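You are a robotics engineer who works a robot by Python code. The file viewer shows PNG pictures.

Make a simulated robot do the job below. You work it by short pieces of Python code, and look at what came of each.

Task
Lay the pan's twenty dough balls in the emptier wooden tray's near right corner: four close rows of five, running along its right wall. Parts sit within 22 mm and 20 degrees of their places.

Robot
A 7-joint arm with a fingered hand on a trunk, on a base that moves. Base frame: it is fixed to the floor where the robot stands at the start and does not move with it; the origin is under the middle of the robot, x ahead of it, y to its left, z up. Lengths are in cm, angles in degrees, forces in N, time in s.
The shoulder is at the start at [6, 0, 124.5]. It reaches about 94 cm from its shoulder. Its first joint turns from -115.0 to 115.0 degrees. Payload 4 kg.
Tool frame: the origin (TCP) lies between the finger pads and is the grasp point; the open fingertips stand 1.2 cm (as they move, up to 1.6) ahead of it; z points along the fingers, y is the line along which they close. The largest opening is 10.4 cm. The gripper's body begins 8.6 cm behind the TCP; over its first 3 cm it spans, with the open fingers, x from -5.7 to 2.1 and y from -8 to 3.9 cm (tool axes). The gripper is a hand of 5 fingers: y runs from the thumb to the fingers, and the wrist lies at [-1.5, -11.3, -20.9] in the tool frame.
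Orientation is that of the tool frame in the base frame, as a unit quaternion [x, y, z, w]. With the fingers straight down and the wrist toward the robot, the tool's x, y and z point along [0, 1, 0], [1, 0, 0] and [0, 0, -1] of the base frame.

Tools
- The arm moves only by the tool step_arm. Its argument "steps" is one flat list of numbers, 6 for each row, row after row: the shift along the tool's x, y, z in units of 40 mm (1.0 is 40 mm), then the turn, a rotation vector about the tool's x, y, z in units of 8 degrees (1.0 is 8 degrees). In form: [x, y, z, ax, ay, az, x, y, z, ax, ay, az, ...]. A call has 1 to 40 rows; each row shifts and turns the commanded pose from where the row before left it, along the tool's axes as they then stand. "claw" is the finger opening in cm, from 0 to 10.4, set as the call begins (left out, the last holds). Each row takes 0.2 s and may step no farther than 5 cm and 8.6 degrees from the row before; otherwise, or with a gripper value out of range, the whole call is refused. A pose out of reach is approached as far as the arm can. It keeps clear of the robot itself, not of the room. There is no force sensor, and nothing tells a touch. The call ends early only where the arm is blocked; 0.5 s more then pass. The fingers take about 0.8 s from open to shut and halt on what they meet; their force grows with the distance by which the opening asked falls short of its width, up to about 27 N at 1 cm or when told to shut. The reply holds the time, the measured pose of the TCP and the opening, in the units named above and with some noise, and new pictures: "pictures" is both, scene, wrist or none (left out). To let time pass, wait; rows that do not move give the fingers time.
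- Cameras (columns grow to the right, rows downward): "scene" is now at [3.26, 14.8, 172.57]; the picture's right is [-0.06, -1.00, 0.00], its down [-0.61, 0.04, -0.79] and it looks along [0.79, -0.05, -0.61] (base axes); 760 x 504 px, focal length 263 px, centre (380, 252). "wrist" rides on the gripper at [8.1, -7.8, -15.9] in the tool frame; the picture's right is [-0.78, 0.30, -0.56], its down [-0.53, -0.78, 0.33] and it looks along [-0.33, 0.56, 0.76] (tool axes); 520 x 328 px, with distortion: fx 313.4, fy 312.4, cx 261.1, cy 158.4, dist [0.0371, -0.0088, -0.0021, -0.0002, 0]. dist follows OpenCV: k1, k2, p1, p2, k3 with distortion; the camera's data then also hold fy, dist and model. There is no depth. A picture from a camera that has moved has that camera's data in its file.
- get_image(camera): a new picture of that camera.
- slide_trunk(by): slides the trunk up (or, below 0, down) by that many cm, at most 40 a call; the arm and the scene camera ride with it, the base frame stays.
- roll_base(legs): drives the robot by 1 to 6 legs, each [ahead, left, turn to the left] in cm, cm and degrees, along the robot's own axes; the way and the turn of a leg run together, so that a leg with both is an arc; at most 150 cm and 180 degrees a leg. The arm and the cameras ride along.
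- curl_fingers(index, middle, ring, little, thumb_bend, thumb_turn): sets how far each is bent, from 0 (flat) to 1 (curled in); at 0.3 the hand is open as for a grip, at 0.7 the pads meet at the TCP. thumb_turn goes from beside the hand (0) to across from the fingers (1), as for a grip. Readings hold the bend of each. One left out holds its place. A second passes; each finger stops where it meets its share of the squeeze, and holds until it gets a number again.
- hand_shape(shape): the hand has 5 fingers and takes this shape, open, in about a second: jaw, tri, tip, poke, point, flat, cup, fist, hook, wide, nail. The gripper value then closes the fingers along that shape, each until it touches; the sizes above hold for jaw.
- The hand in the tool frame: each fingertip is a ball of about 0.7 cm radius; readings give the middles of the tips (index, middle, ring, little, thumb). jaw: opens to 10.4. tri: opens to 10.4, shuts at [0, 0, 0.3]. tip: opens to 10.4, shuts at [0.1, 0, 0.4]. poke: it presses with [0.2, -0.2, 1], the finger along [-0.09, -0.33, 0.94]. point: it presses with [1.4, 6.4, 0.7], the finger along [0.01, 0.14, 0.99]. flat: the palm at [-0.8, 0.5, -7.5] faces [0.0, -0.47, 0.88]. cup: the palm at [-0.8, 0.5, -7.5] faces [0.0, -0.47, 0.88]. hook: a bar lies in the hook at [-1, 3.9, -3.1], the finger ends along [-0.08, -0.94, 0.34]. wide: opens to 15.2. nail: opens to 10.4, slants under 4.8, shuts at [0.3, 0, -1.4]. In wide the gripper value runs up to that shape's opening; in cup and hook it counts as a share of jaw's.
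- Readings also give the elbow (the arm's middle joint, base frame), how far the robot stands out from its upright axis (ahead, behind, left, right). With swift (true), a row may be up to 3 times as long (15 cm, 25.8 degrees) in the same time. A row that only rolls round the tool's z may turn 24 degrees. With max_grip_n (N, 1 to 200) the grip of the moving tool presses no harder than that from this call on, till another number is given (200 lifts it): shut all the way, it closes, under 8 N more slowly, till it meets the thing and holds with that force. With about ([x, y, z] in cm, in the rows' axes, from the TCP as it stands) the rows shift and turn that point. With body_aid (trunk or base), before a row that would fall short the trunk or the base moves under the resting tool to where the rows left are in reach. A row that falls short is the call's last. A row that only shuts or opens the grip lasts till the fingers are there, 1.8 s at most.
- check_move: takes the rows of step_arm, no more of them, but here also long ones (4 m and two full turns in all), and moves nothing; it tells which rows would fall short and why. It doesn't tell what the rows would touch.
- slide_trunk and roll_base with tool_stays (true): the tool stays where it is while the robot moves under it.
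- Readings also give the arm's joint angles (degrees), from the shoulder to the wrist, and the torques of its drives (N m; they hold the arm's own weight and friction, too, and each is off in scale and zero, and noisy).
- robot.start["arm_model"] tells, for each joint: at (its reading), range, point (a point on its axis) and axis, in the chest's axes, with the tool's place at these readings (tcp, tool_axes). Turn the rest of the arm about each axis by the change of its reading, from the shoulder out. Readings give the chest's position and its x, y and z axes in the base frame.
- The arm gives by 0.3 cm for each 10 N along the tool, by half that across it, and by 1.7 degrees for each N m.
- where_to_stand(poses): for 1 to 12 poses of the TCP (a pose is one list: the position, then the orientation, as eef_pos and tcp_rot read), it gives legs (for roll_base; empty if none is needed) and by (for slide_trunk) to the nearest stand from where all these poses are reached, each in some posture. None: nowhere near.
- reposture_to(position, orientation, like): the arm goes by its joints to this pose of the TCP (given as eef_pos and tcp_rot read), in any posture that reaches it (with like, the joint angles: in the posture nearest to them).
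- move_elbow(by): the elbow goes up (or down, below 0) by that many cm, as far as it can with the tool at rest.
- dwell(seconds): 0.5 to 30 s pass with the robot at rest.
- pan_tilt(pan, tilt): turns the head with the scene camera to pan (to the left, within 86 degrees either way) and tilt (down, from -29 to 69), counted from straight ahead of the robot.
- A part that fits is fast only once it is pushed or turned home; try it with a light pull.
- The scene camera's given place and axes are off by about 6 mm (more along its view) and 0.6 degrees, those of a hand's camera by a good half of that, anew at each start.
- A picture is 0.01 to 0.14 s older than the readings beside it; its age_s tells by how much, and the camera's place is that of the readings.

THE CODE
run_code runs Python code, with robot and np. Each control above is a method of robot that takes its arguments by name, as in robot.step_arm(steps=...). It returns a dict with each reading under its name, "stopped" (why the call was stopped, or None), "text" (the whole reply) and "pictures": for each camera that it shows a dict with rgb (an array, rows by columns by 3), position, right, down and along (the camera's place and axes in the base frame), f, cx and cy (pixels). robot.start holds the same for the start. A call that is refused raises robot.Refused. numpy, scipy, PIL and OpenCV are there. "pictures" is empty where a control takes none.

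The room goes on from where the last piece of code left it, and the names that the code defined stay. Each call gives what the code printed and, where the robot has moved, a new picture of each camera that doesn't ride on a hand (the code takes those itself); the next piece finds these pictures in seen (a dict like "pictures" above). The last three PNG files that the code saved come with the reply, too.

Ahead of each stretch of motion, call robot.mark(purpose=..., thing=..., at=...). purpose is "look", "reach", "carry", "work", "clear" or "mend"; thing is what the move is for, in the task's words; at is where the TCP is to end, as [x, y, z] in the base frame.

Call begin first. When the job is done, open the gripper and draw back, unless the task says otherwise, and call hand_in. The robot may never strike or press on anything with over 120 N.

Request:
begin()

```text
The code runs in /workdir/runs/start0.
clock: 0.0
eef_pos: [47.08, -9.97, 117.31]
tcp_rot: [0.707, 0.708, 0.0, 0.0]
finger_gap: 10.37
shape: jaw
bend: [0.3, 0.3, 0.3, 0.3, 0.3, 0.97]
fingertips: [[0.58, 5.79, 0.34], [-1.09, 6.02, 0.3], [-2.84, 5.93, 0.01], [-4.25, 5.71, -1.93], [-0.01, -5.81, 0.17]]
joint angles: [12.2, 6.2, -9.6, 120.8, 38.4, 22.5, -53.2]
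joint torques: [1.61, -11.02, 0.15, -6.18, 0.2, -0.53, -0.04]
elbow: [9.73, -0.75, 159.17]
trunk travel left (down, up): [-82.5, 16.5]
robot x, y, heading: [0.46, 0.04, 0.1]
stands out: [54.6, 27.6, 27.6, 27.6]
chest position: [0.06, 0.05, 124.5]
chest axes: [[1.0, 0.0, -0.0008], [0.0, 1.0, -0.0004], [0.0008, 0.0004, 1.0]]
head pan, tilt: [-3.4, 37.5]
at 0 s; pictures: scene
```

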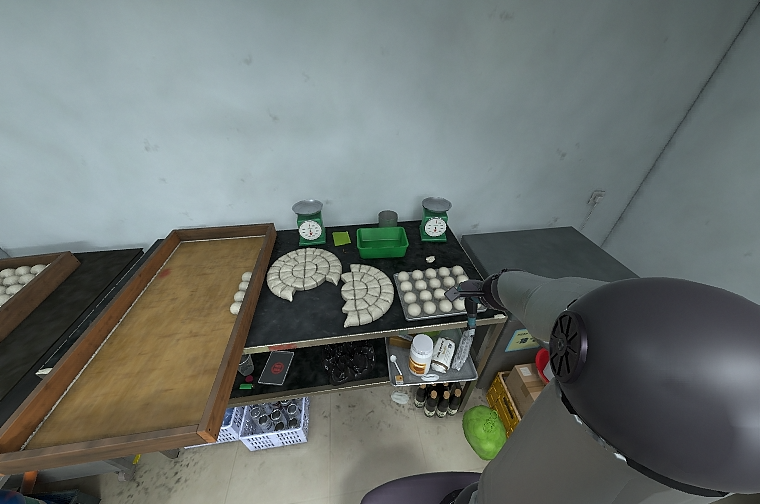

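```python
import json
from PIL import Image
s=robot.start
for k,v in s.items():
    if k not in('pictures',): print(k, v)
p=s['pictures']['scene']
print({k:v for k,v in p.items() if k!='rgb'})
im=Image.fromarray(p['rgb'])
im.crop((0,180,380,504)).resize((1520,1296),Image.LANCZOS).save('a.png')
im.crop((330,190,530,350)).resize((1400,1120),Image.LANCZOS).save('b.png')
```

```text
stopped None
text clock: 0.0
eef_pos: [47.08, -9.97, 117.31]
tcp_rot: [0.707, 0.708, 0.0, 0.0]
finger_gap: 10.37
shape: jaw
bend: [0.3, 0.3, 0.3, 0.3, 0.3, 0.97]
fingertips: [[0.58, 5.79, 0.34], [-1.09, 6.02, 0.3], [-2.84, 5.93, 0.01], [-4.25, 5.71, -1.93], [-0.01, -5.81, 0.17]]
joint angles: [12.2, 6.2, -9.6, 120.8, 38.4, 22.5, -53.2]
joint torques: [1.61, -11.02, 0.15, -6.18, 0.2, -0.53, -0.04]
elbow: [9.73, -0.75, 159.17]
trunk travel left (down, up): [-82.5, 16.5]
robot x, y, heading: [0.46, 0.04, 0.1]
stands out: [54.6, 27.6, 27.6, 27.6]
chest position: [0.06, 0.05, 124.5]
chest axes: [[1.0, 0.0, -0.0008], [0.0, 1.0, -0.0004], [0.0008, 0.0004, 1.0]]
head pan, tilt: [-3.4, 37.5]
clock 0.0
eef_pos [47.08, -9.97, 117.31]
tcp_rot [0.707, 0.708, 0.0, 0.0]
finger_gap 10.37
shape jaw
bend [0.3, 0.3, 0.3, 0.3, 0.3, 0.97]
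fingertips [[0.58, 5.79, 0.34], [-1.09, 6.02, 0.3], [-2.84, 5.93, 0.01], [-4.25, 5.71, -1.93], [-0.01, -5.81, 0.17]]
joint angles [12.2, 6.2, -9.6, 120.8, 38.4, 22.5, -53.2]
joint torques [1.61, -11.02, 0.15, -6.18, 0.2, -0.53, -0.04]
elbow [9.73, -0.75, 159.17]
trunk travel left (down, up) [-82.5, 16.5]
robot x, y, heading [0.46, 0.04, 0.1]
stands out [54.6, 27.6, 27.6, 27.6]
chest position [0.06, 0.05, 124.5]
chest axes [[1.0, 0.0, -0.0008], [0.0, 1.0, -0.0004], [0.0008, 0.0004, 1.0]]
head pan, tilt [-3.4, 37.5]
arm_model {'at': [12.18, 6.18, -9.59, 120.81, 38.36, 22.45, -53.22], 'range': [[-112.0, 112.0], [-18.0, 155.0], [-147.0, 147.0], [2.0, 152.0], [-164.0, 164.0], [-115.0, 115.0], [-172.0, 172.0]], 'point': [[5.9, -0.04, -9.98], [5.9, -0.05, 0.02], [6.99, -0.29, 10.46], [9.55, -0.85, 34.82], [17.83, -4.28, 28.1], [35.43, -11.55, 13.82], [39.64, -11.55, 8.23]], 'axis': [[0.0008, 0.0004, -1.0], [0.211, 0.9775, 0.0005], [0.1044, -0.0231, 0.9943], [0.37, 0.9289, -0.0173], [0.7393, -0.3057, -0.6], [0.6393, 0.5986, 0.4828], [0.6025, 0.0003, -0.7981]], 'slides': [False, False, False, False, False, False, False], 'tcp': [46.79, -10.05, -7.1], 'tool_axes': [[0.0, 1.0, 0.0004], [1.0, 0.0, 0.0008], [0.0008, 0.0004, -1.0]]}
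{'position': array([  3.26,  14.8 , 172.57]), 'right': array([-6.000e-02, -9.982e-01,  4.000e-04]), 'down': array([-0.608 ,  0.0362, -0.7931]), 'along': array([ 0.7916, -0.0479, -0.6091]), 'f': 263.3, 'cx': 380.0, 'cy': 252.0, 'age_s': 0.042}
at 0 s; pictures: a.png, b.png
```

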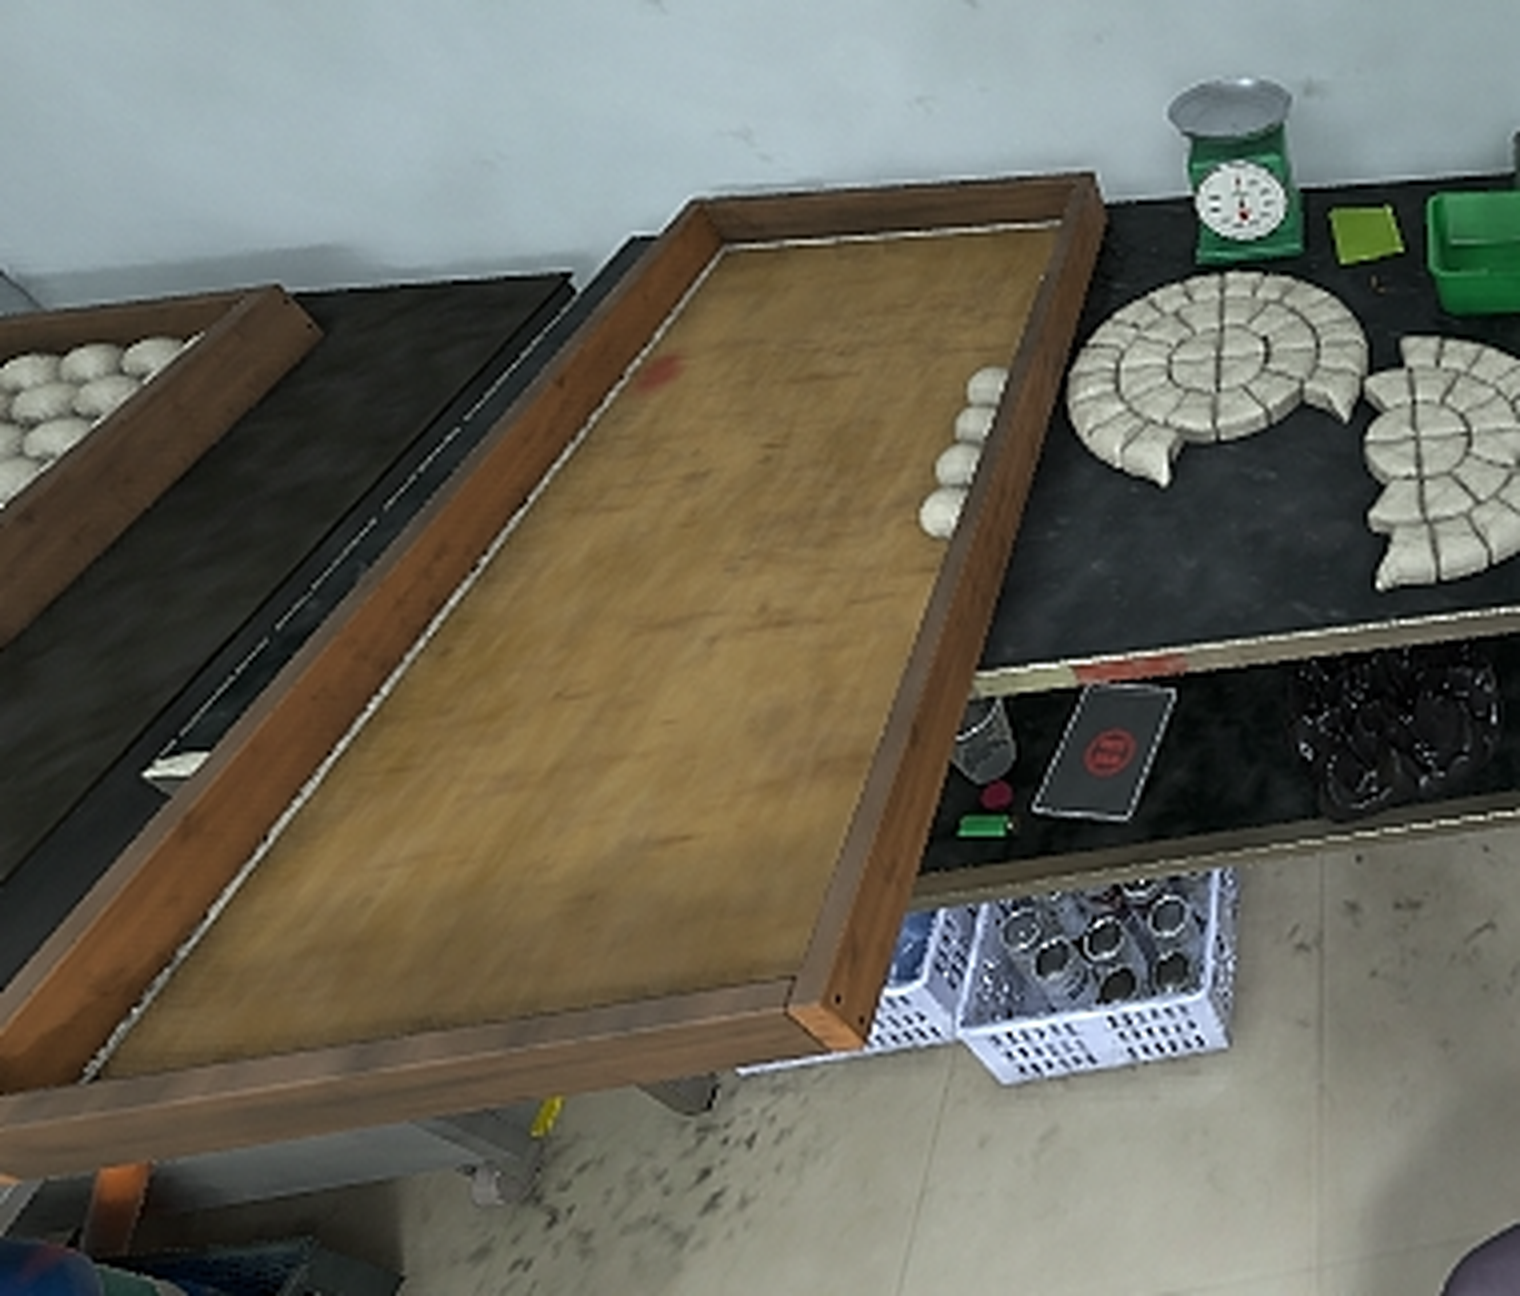

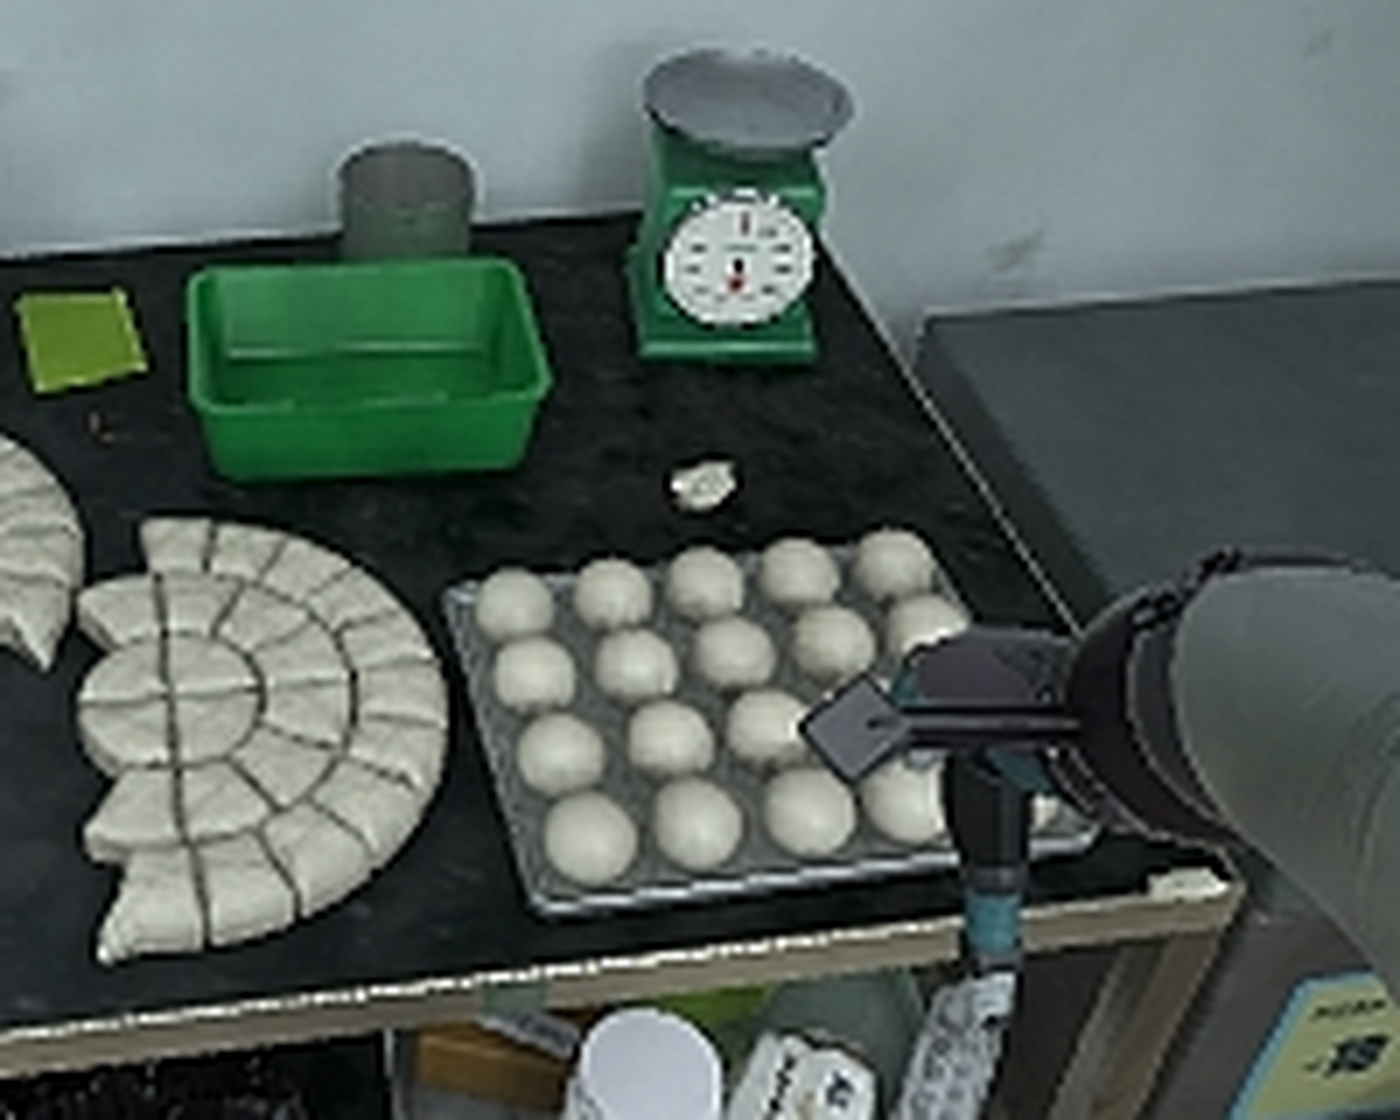

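```python
r=robot.get_image(camera='wrist')
w0=r['pictures']['wrist']
print({k:v for k,v in w0.items() if k!='rgb'})
Image.fromarray(w0['rgb']).resize((1560,984),Image.LANCZOS).save('a.png')
acc=[]
for i in range(8):
    r=robot.get_image(camera='scene'); acc.append(r['pictures']['scene']['rgb'].astype(float))
s0=r['pictures']['scene']
print({k:v for k,v in s0.items() if k!='rgb'})
s0['avg']=np.mean(acc,0).astype(np.uint8)
Image.fromarray(s0['avg']).resize((1520,1008),Image.LANCZOS).save('b.png')
print(r['text'])
```

```text
{'position': array([ 39.28,  -1.82, 133.3 ]), 'right': array([ 0.2973, -0.7763,  0.5558]), 'down': array([-0.7771, -0.535 , -0.3315]), 'along': array([ 0.5547, -0.3334, -0.7624]), 'f': 313.4, 'cx': 261.1, 'cy': 158.4, 'fy': 312.4, 'dist': array([ 0.0371, -0.0088, -0.0021, -0.0002,  0.    ]), 'model': 'radial', 'age_s': 0.025}
{'position': array([  3.26,  14.8 , 172.57]), 'right': array([-6.000e-02, -9.982e-01,  4.000e-04]), 'down': array([-0.608 ,  0.0362, -0.7931]), 'along': array([ 0.7916, -0.0479, -0.6091]), 'f': 263.3, 'cx': 380.0, 'cy': 252.0, 'age_s': 0.042}
taken
at 0 s; pictures: a.png, b.png
```

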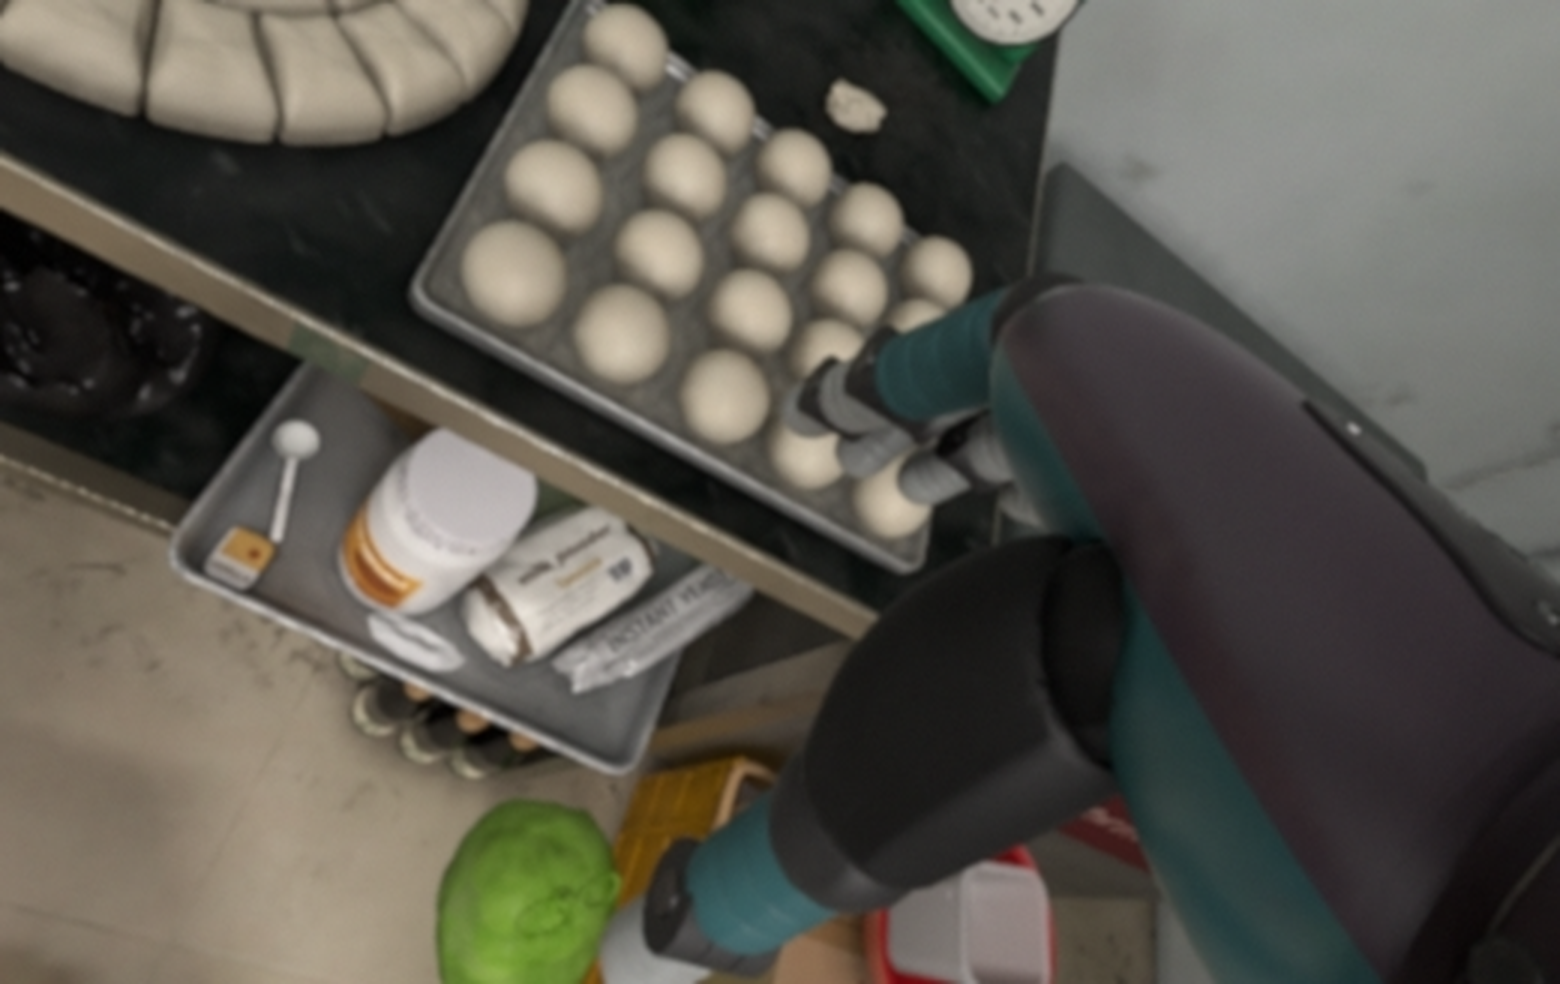

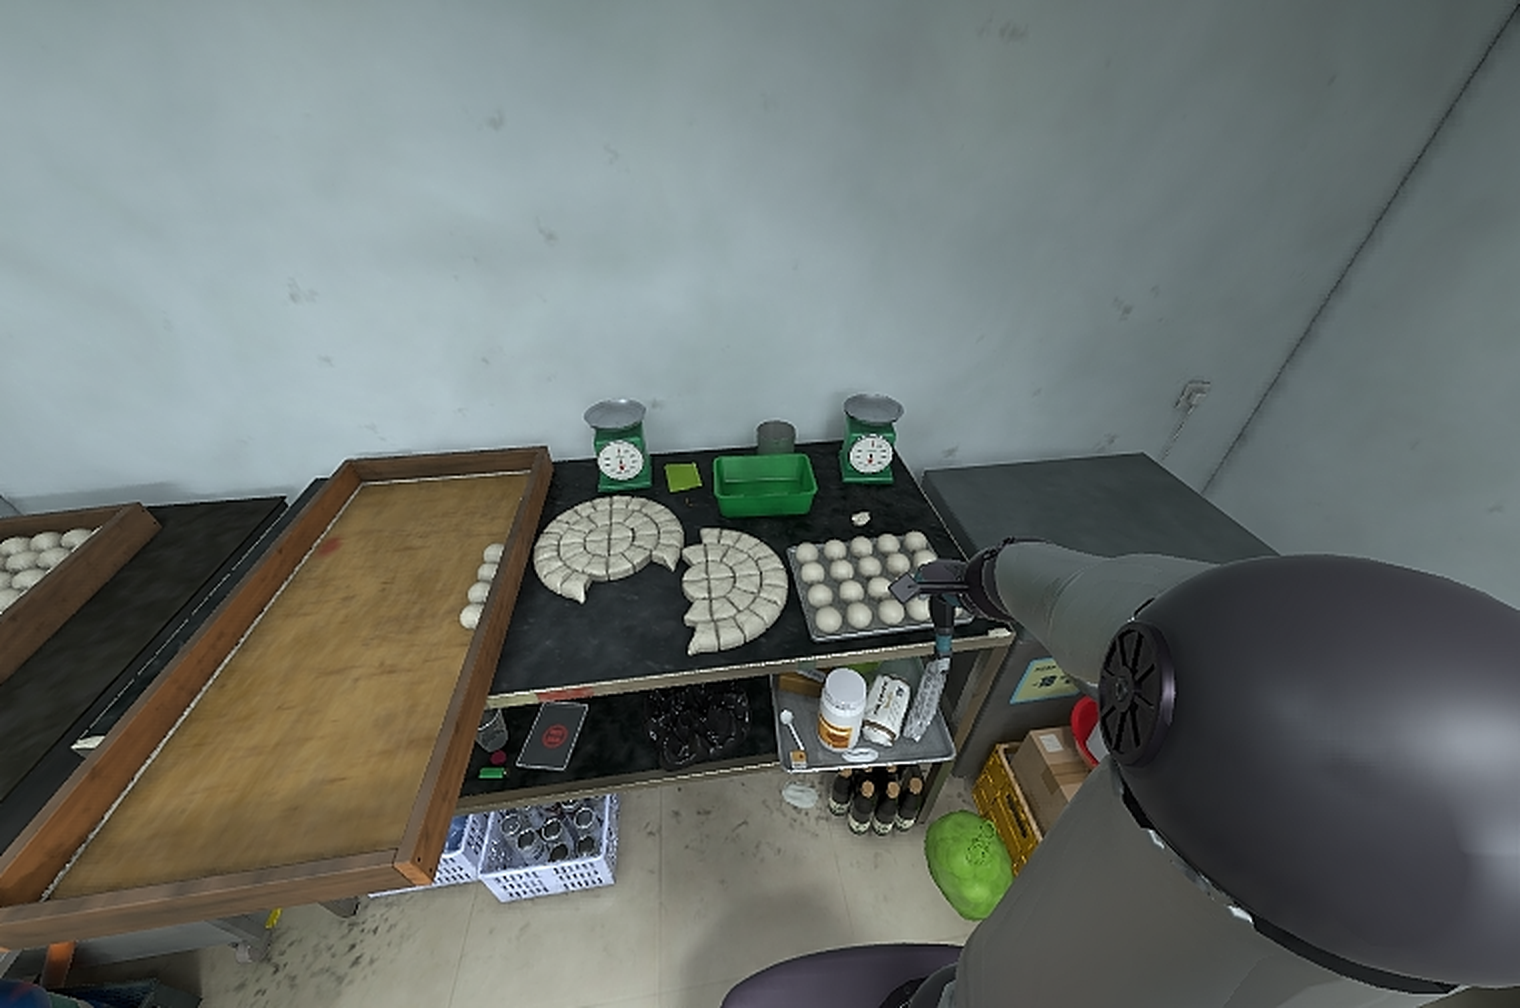

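```python
import cv2
from scipy.spatial.transform import Rotation as Rot
from scipy.optimize import least_squares
np.set_printoptions(precision=2,suppress=True,linewidth=150)
def camR(c): return np.stack([c['right'],c['down'],c['along']],1).astype(float)
def ray(c,u,v):
    if 'dist' in c:
        K=np.array([[c['f'],0,c['cx']],[0,c['fy'],c['cy']],[0,0,1]])
        x,y=cv2.undistortPoints(np.array([[[u,v]]],float),K,np.array(c['dist'],float))[0,0]
    else: x,y=(u-c['cx'])/c['f'],(v-c['cy'])/c['f']
    d=camR(c)@np.array([x,y,1.]); return np.array(c['position'],float),d/np.linalg.norm(d)
def proj(c,P):
    P=np.atleast_2d(P).astype(float); q=(P-c['position'])@camR(c)
    x,y=q[:,0]/q[:,2],q[:,1]/q[:,2]
    if 'dist' in c:
        k1,k2,p1,p2,k3=c['dist']; r2=x*x+y*y; g=1+k1*r2+k2*r2*r2
        x,y=x*g+2*p1*x*y+p2*(r2+2*x*x), y*g+p1*(r2+2*y*y)+2*p2*x*y
    return np.stack([x*c['f']+c['cx'],y*c.get('fy',c['f'])+c['cy']],1)
def onz(c,u,v,z):
    o,d=ray(c,u,v); return o+d*(z-o[2])/d[2]
def tri(rs):
    A=np.zeros((3,3));b=np.zeros(3)
    for o,d in rs:
        M=np.eye(3)-np.outer(d,d);A+=M;b+=M@o
    P=np.linalg.solve(A,b)
    return P,[np.linalg.norm(np.cross(P-o,d)) for o,d in rs]
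pairs=[((590,838),(513,273)),((697,824),(622,334)),((808,811),(724,396)),((561,754),(553,186)),((670,738),(659,253)),((535,675),(592,109)),((636,664),(686,175)),((734,653),(771,231)),((833,642),(850,287)),((515,606),(625,46)),((613,594),(715,110)),((705,584),(795,166)),((799,574),(867,219)),((895,565),(938,272)),((703,485),(855,106)),((540,912),(415,298)),((812,362),(995,100))]
for a,b in pairs:
    P,e=tri([ray(s0,330+a[0]/7,190+a[1]/7),ray(w0,b[0]/3,b[1]/3)])
    print(P,np.array(e))
```

```text
[66.76 -1.72 96.35] [0.14 0.14]
[66.6  -7.23 97.39] [0.23 0.23]
[ 66.9  -13.08  97.64] [0.28 0.28]
[71.91 -0.95 97.16] [0.05 0.05]
[70.77 -6.54 99.2 ] [0.01 0.01]
[77.95 -0.36 97.1 ] [0.05 0.05]
[77.17 -5.93 98.36] [0.1 0.1]
[ 74.72 -10.57 101.29] [0.16 0.16]
[ 75.82 -16.2  100.69] [0.39 0.39]
[83.68  0.09 97.02] [0.19 0.19]
[83.44 -5.67 97.86] [0.24 0.24]
[ 83.28 -11.04  98.54] [0.26 0.26]
[ 83.93 -16.66  98.45] [0.44 0.44]
[ 88.94 -24.59  94.63] [0.5 0.5]
[ 96.73 -14.06  95.03] [0.39 0.39]
[64.63  1.09 93.21] [0.2 0.2]
[112.97 -25.72  93.22] [0.54 0.54]
at 0 s; pictures: none, as the robot has not moved
```

```python
def A(u,v): return (u/4,180+v/4)
pts={'NR top outer':(A(822,1012),100.5),'NR top inner':(A(795,977),100.5),'NR bottom outer':(A(865,1047),93),'FR top outer':(A(1093,173),100.5),'FR bottom':(A(1107,205),93),'FL top':(A(697,198),100.5),'FL floor':(A(722,247),94.5),'L floor near':(A(88,1082),94.5),'near top inner left':(A(0,1097),100.5),
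'ball1':(A(945,512),97),'ball2':(A(958,467),97),'ball3':(A(977,425),97),'ball4':(A(990,386),97),'table edge1':(A(975,675),93),'table edge2':(A(1520,610),93),'table edge R':((330+1240/7,190+885/7),93),'crate bottom':(A(1003,1083),0),'crate bottom2':(A(1228,1047),0),'caster':(A(490,1205),0)}
for k,(uv,z) in pts.items(): print(k,onz(s0,*uv,z))
im=Image.fromarray(s0['avg'])
im.crop((160,380,260,470)).resize((1200,1080),Image.BICUBIC).save('a.png')
im.crop((0,240,100,340)).resize((1000,1000),Image.BICUBIC).save('b.png')
im.crop((200,250,280,330)).resize((960,960),Image.BICUBIC).save('c.png')
```

```text
NR top outer [ 29.07  54.66 100.5 ]
NR top inner [ 31.06  57.15 100.5 ]
NR bottom outer [29.59 55.16 93.  ]
FR top outer [124.92  63.45 100.5 ]
FR bottom [128.86  64.38  93.  ]
FL top [121.74 111.8  100.5 ]
FL floor [119.41 110.21  94.5 ]
L floor near [ 30.08 101.21  94.5 ]
near top inner left [ 27.57  98.79 100.5 ]
ball1 [70.77 63.83 97.  ]
ball2 [76.41 64.66 97.  ]
ball3 [82.12 64.81 97.  ]
ball4 [87.91 65.44 97.  ]
table edge1 [56.2  57.37 93.  ]
table edge2 [59.86 11.36 93.  ]
table edge R [ 64.09 -36.83  93.  ]
crate bottom [54.99 81.86  0.  ]
crate bottom2 [57.35 52.06  0.  ]
caster [ 45.86 142.21   0.  ]
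at 0 s; pictures: a.png, b.png, c.png
```

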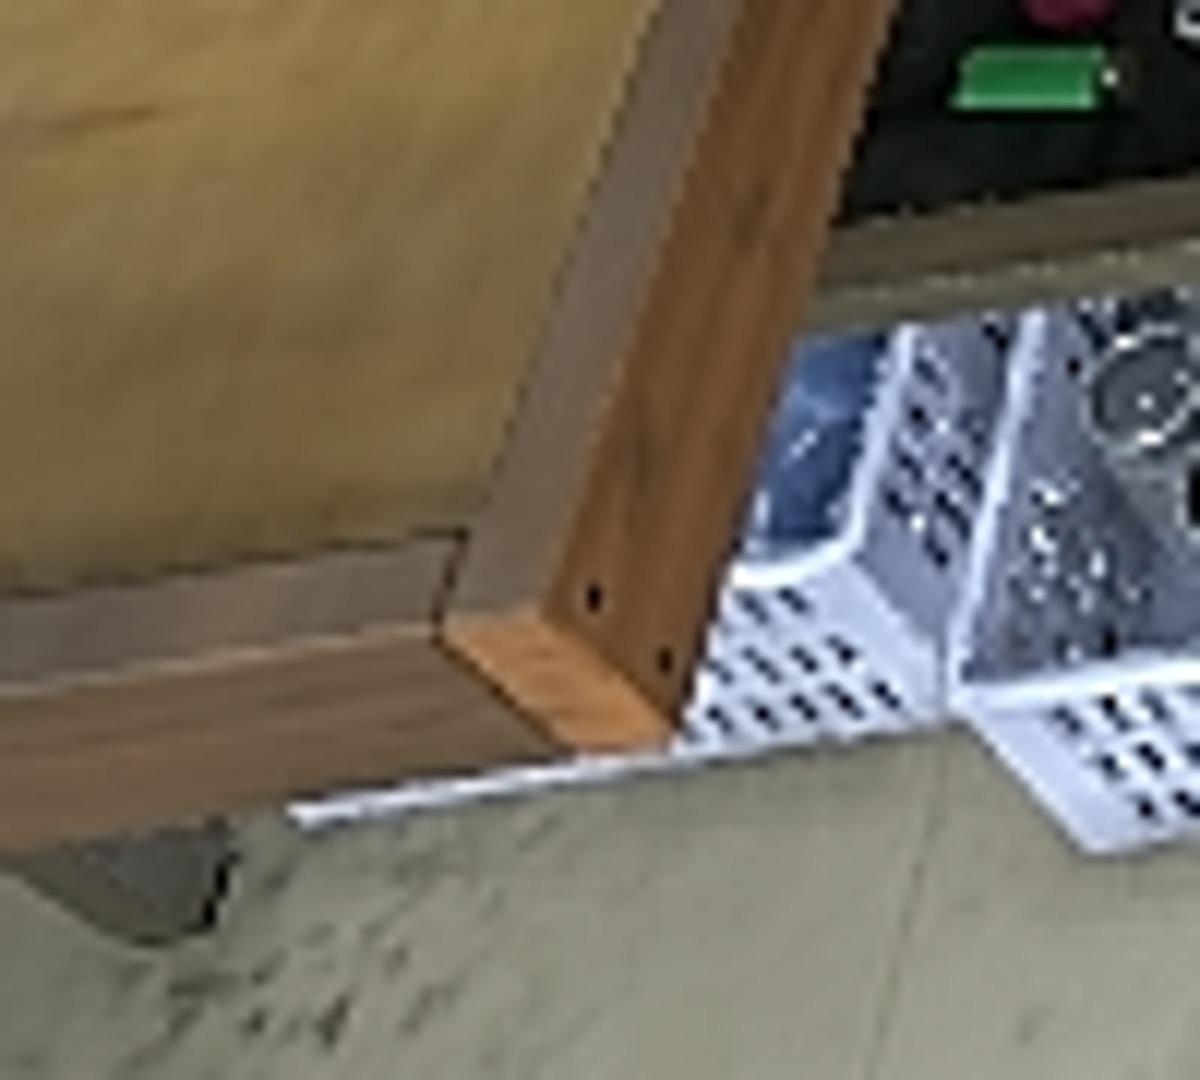

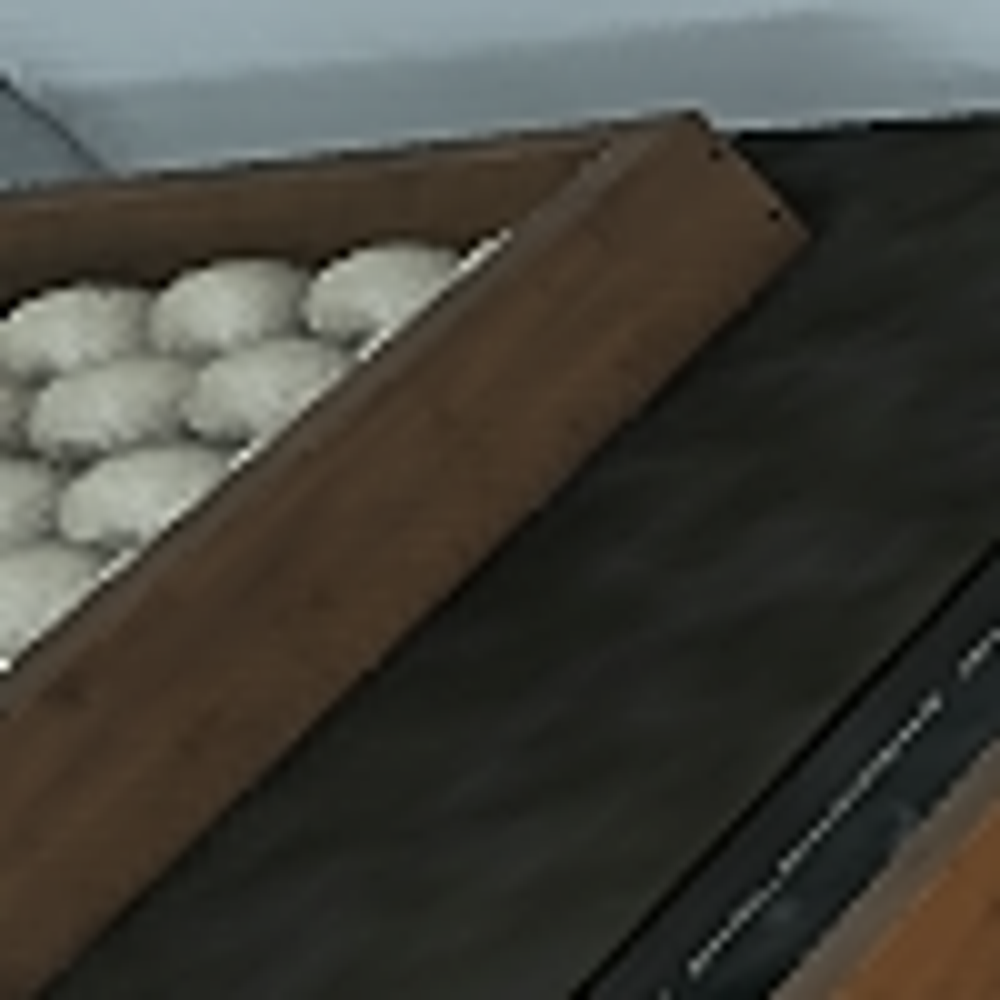

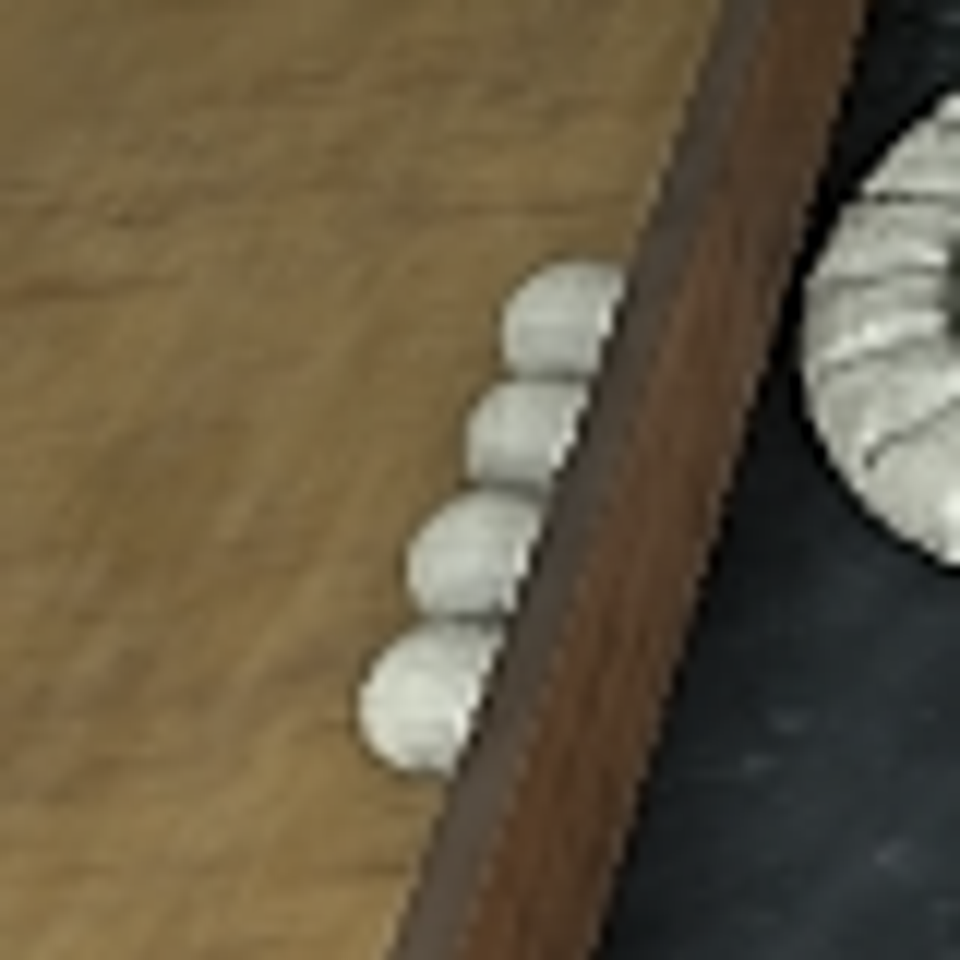

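```python
def shot(cam,n=6):
    acc=[]
    for i in range(n):
        c=robot.get_image(camera=cam)['pictures'][cam]; acc.append(c['rgb'].astype(float))
    c=dict(c); c['avg']=np.mean(acc,0).round().astype(np.uint8); return c
def save(c,name,scale=2,box=None):
    im=Image.fromarray(c.get('avg',c['rgb']))
    if box: im=im.crop(box)
    im.resize((int(im.width*scale),int(im.height*scale)),Image.BICUBIC).save(name)
st0=dict(robot.start)
robot.mark(purpose='reach',thing="the pan's dough balls",at=[69,23,117.3])
r=robot.roll_base(legs=[[24,12.5,22]])
print(r['text']); st1=r
s1=shot('scene'); w1=shot('wrist')
save(s1,'a.png',2); save(w1,'b.png',3)
```

```text
clock: 2.3
eef_pos: [68.37, 25.16, 117.32]
tcp_rot: [0.559, 0.829, -0.001, 0.0]
finger_gap: 10.37
shape: jaw
bend: [0.3, 0.3, 0.3, 0.3, 0.3, 0.97]
fingertips: [[0.58, 5.79, 0.34], [-1.09, 6.02, 0.3], [-2.84, 5.93, 0.01], [-4.25, 5.71, -1.93], [-0.01, -5.81, 0.17]]
joint angles: [12.1, 6.3, -9.6, 120.8, 38.2, 22.4, -53.1]
joint torques: [1.53, -11.37, 0.09, -5.88, 0.15, -0.54, -0.03]
elbow: [30.2, 19.54, 159.26]
trunk travel left (down, up): [-82.5, 16.5]
robot x, y, heading: [20.88, 16.74, 21.9]
stands out: [54.7, 27.6, 27.6, 27.6]
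chest position: [21.19, 16.86, 124.47]
chest axes: [[0.9275, 0.3739, -0.0011], [-0.3739, 0.9275, -0.0005], [0.0008, 0.0009, 1.0]]
head pan, tilt: [-3.4, 37.5]
at 2 s; pictures: scene, a.png, b.png
```

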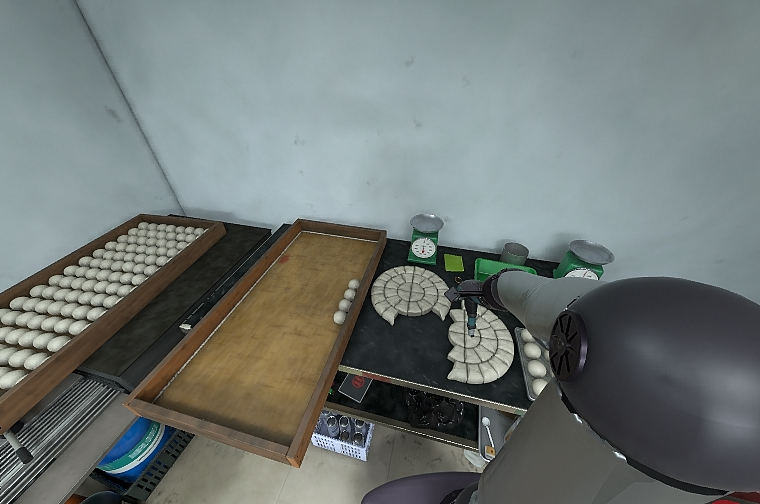

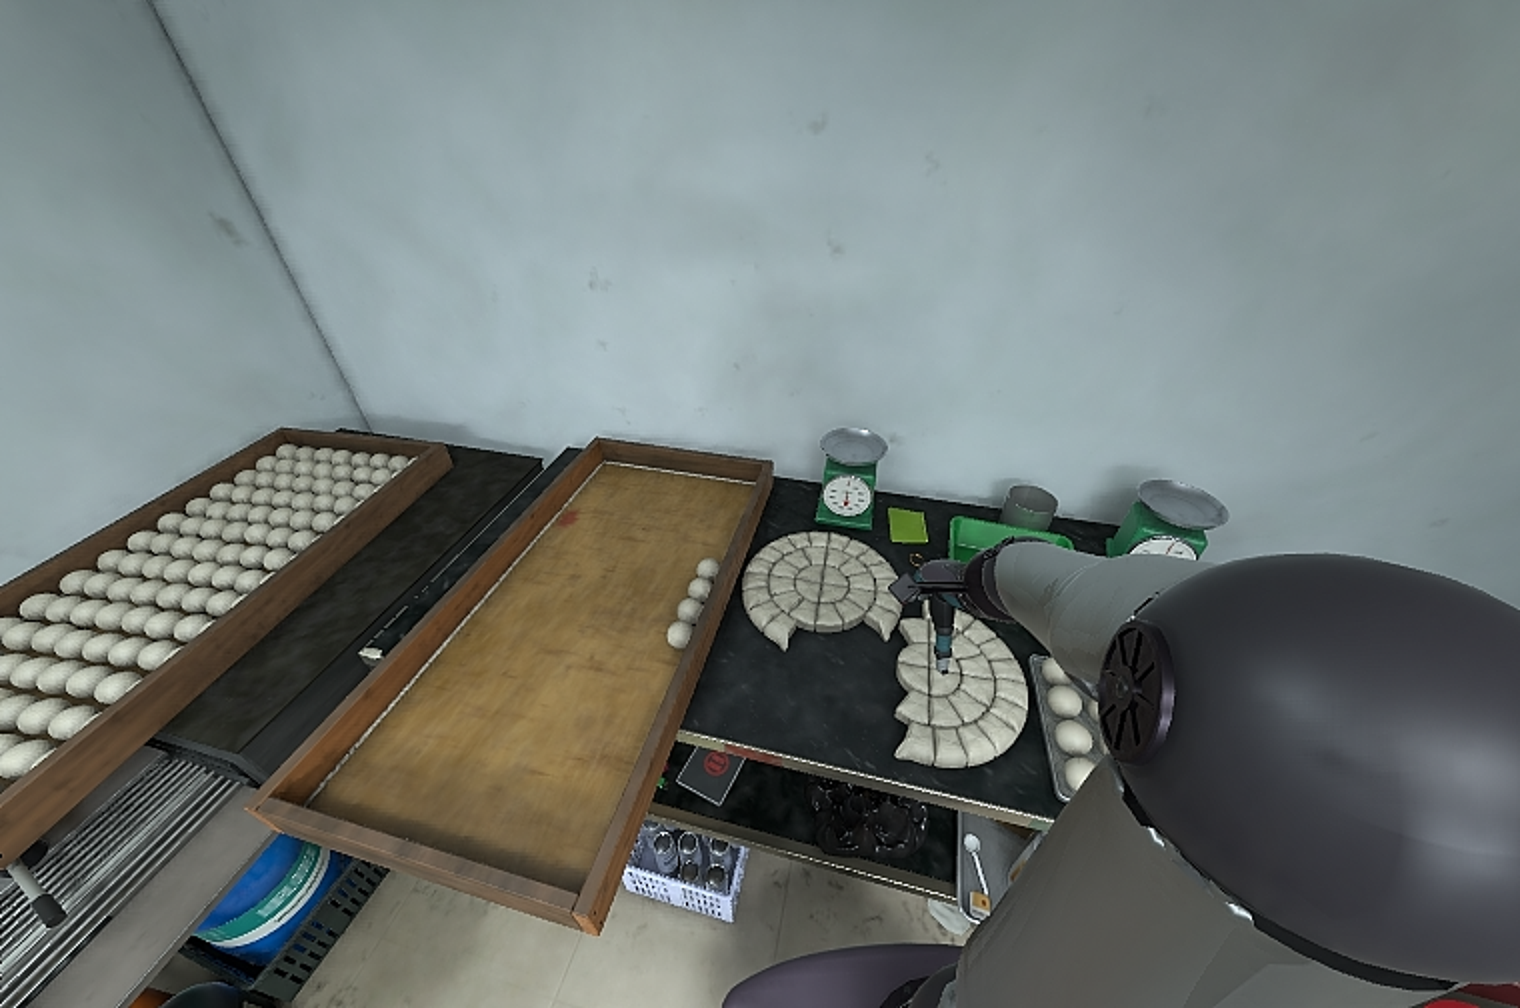

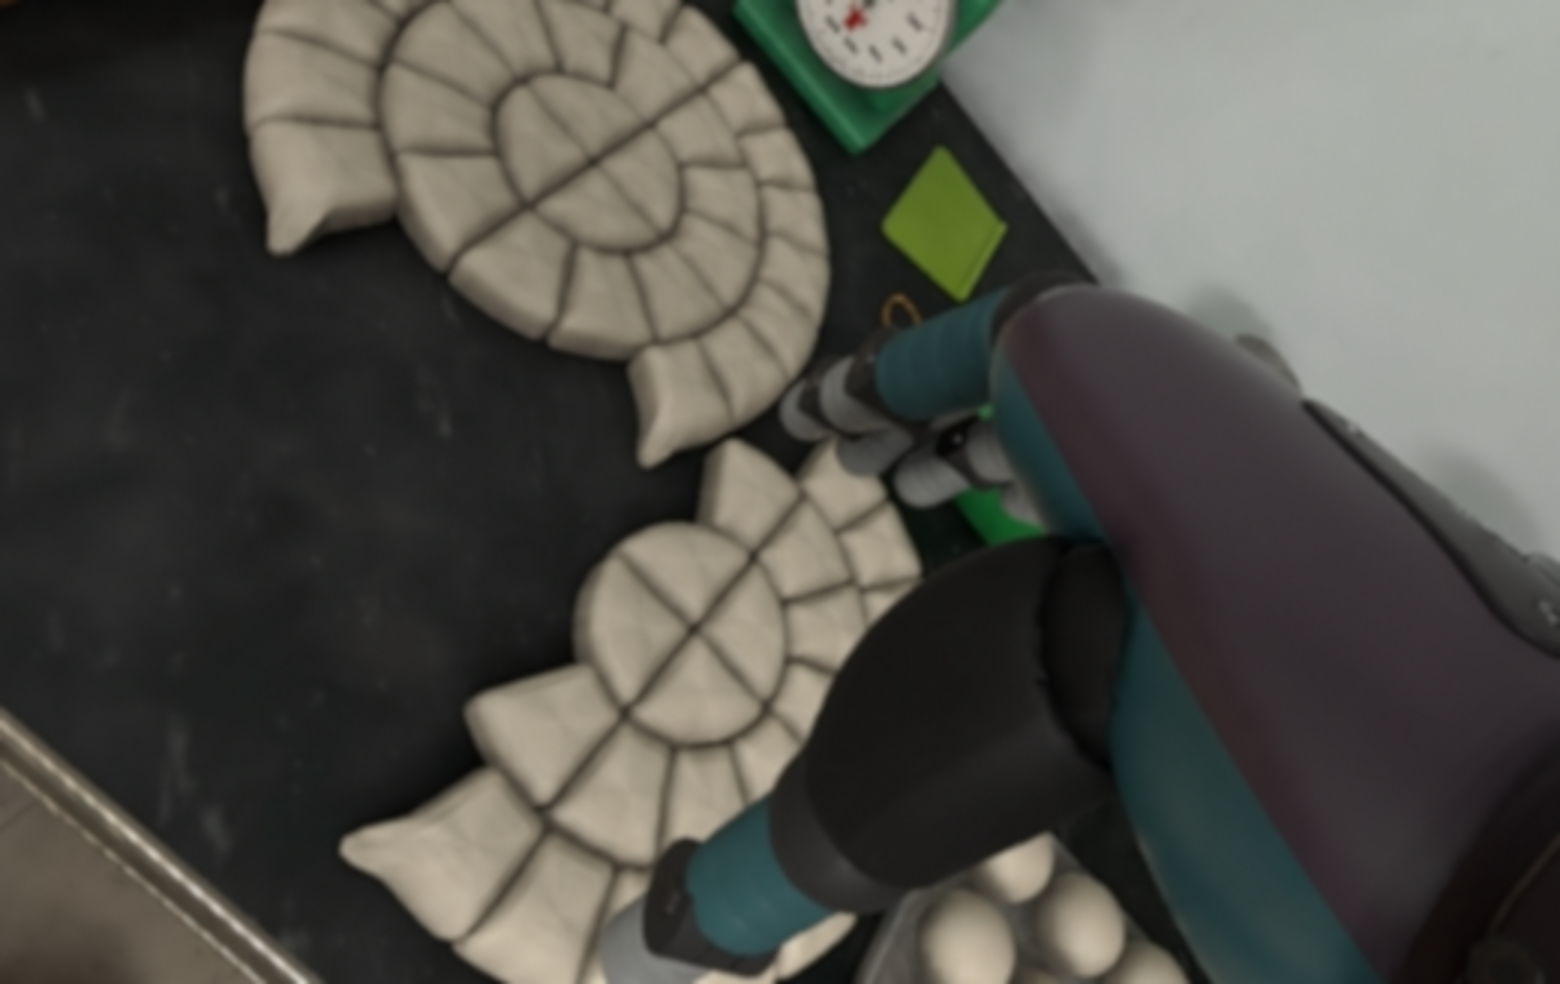

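```python
save(s0,'a.png',8,(255,225,435,345))
save(s1,'b.png',8,(360,250,560,400))
save(s1,'c.png',7,(110,330,340,480))
print({k:v for k,v in s1.items() if k not in('rgb','avg')})
print({k:v for k,v in w1.items() if k not in('rgb','avg')})
```

```text
{'position': array([ 18.59,  31.76, 172.56]), 'right': array([ 0.32, -0.95,  0.  ]), 'down': array([-0.58, -0.19, -0.79]), 'along': array([ 0.75,  0.25, -0.61]), 'f': 263.3, 'cx': 380.0, 'cy': 252.0, 'age_s': 0.039}
{'position': array([ 58.11,  29.9 , 133.37]), 'right': array([ 0.57, -0.61,  0.56]), 'down': array([-0.52, -0.79, -0.33]), 'along': array([ 0.64, -0.1 , -0.76]), 'f': 313.4, 'cx': 261.1, 'cy': 158.4, 'fy': 312.4, 'dist': array([ 0.04, -0.01, -0.  , -0.  ,  0.  ]), 'model': 'radial', 'age_s': 0.022}
at 2 s; pictures: a.png, b.png, c.png
```

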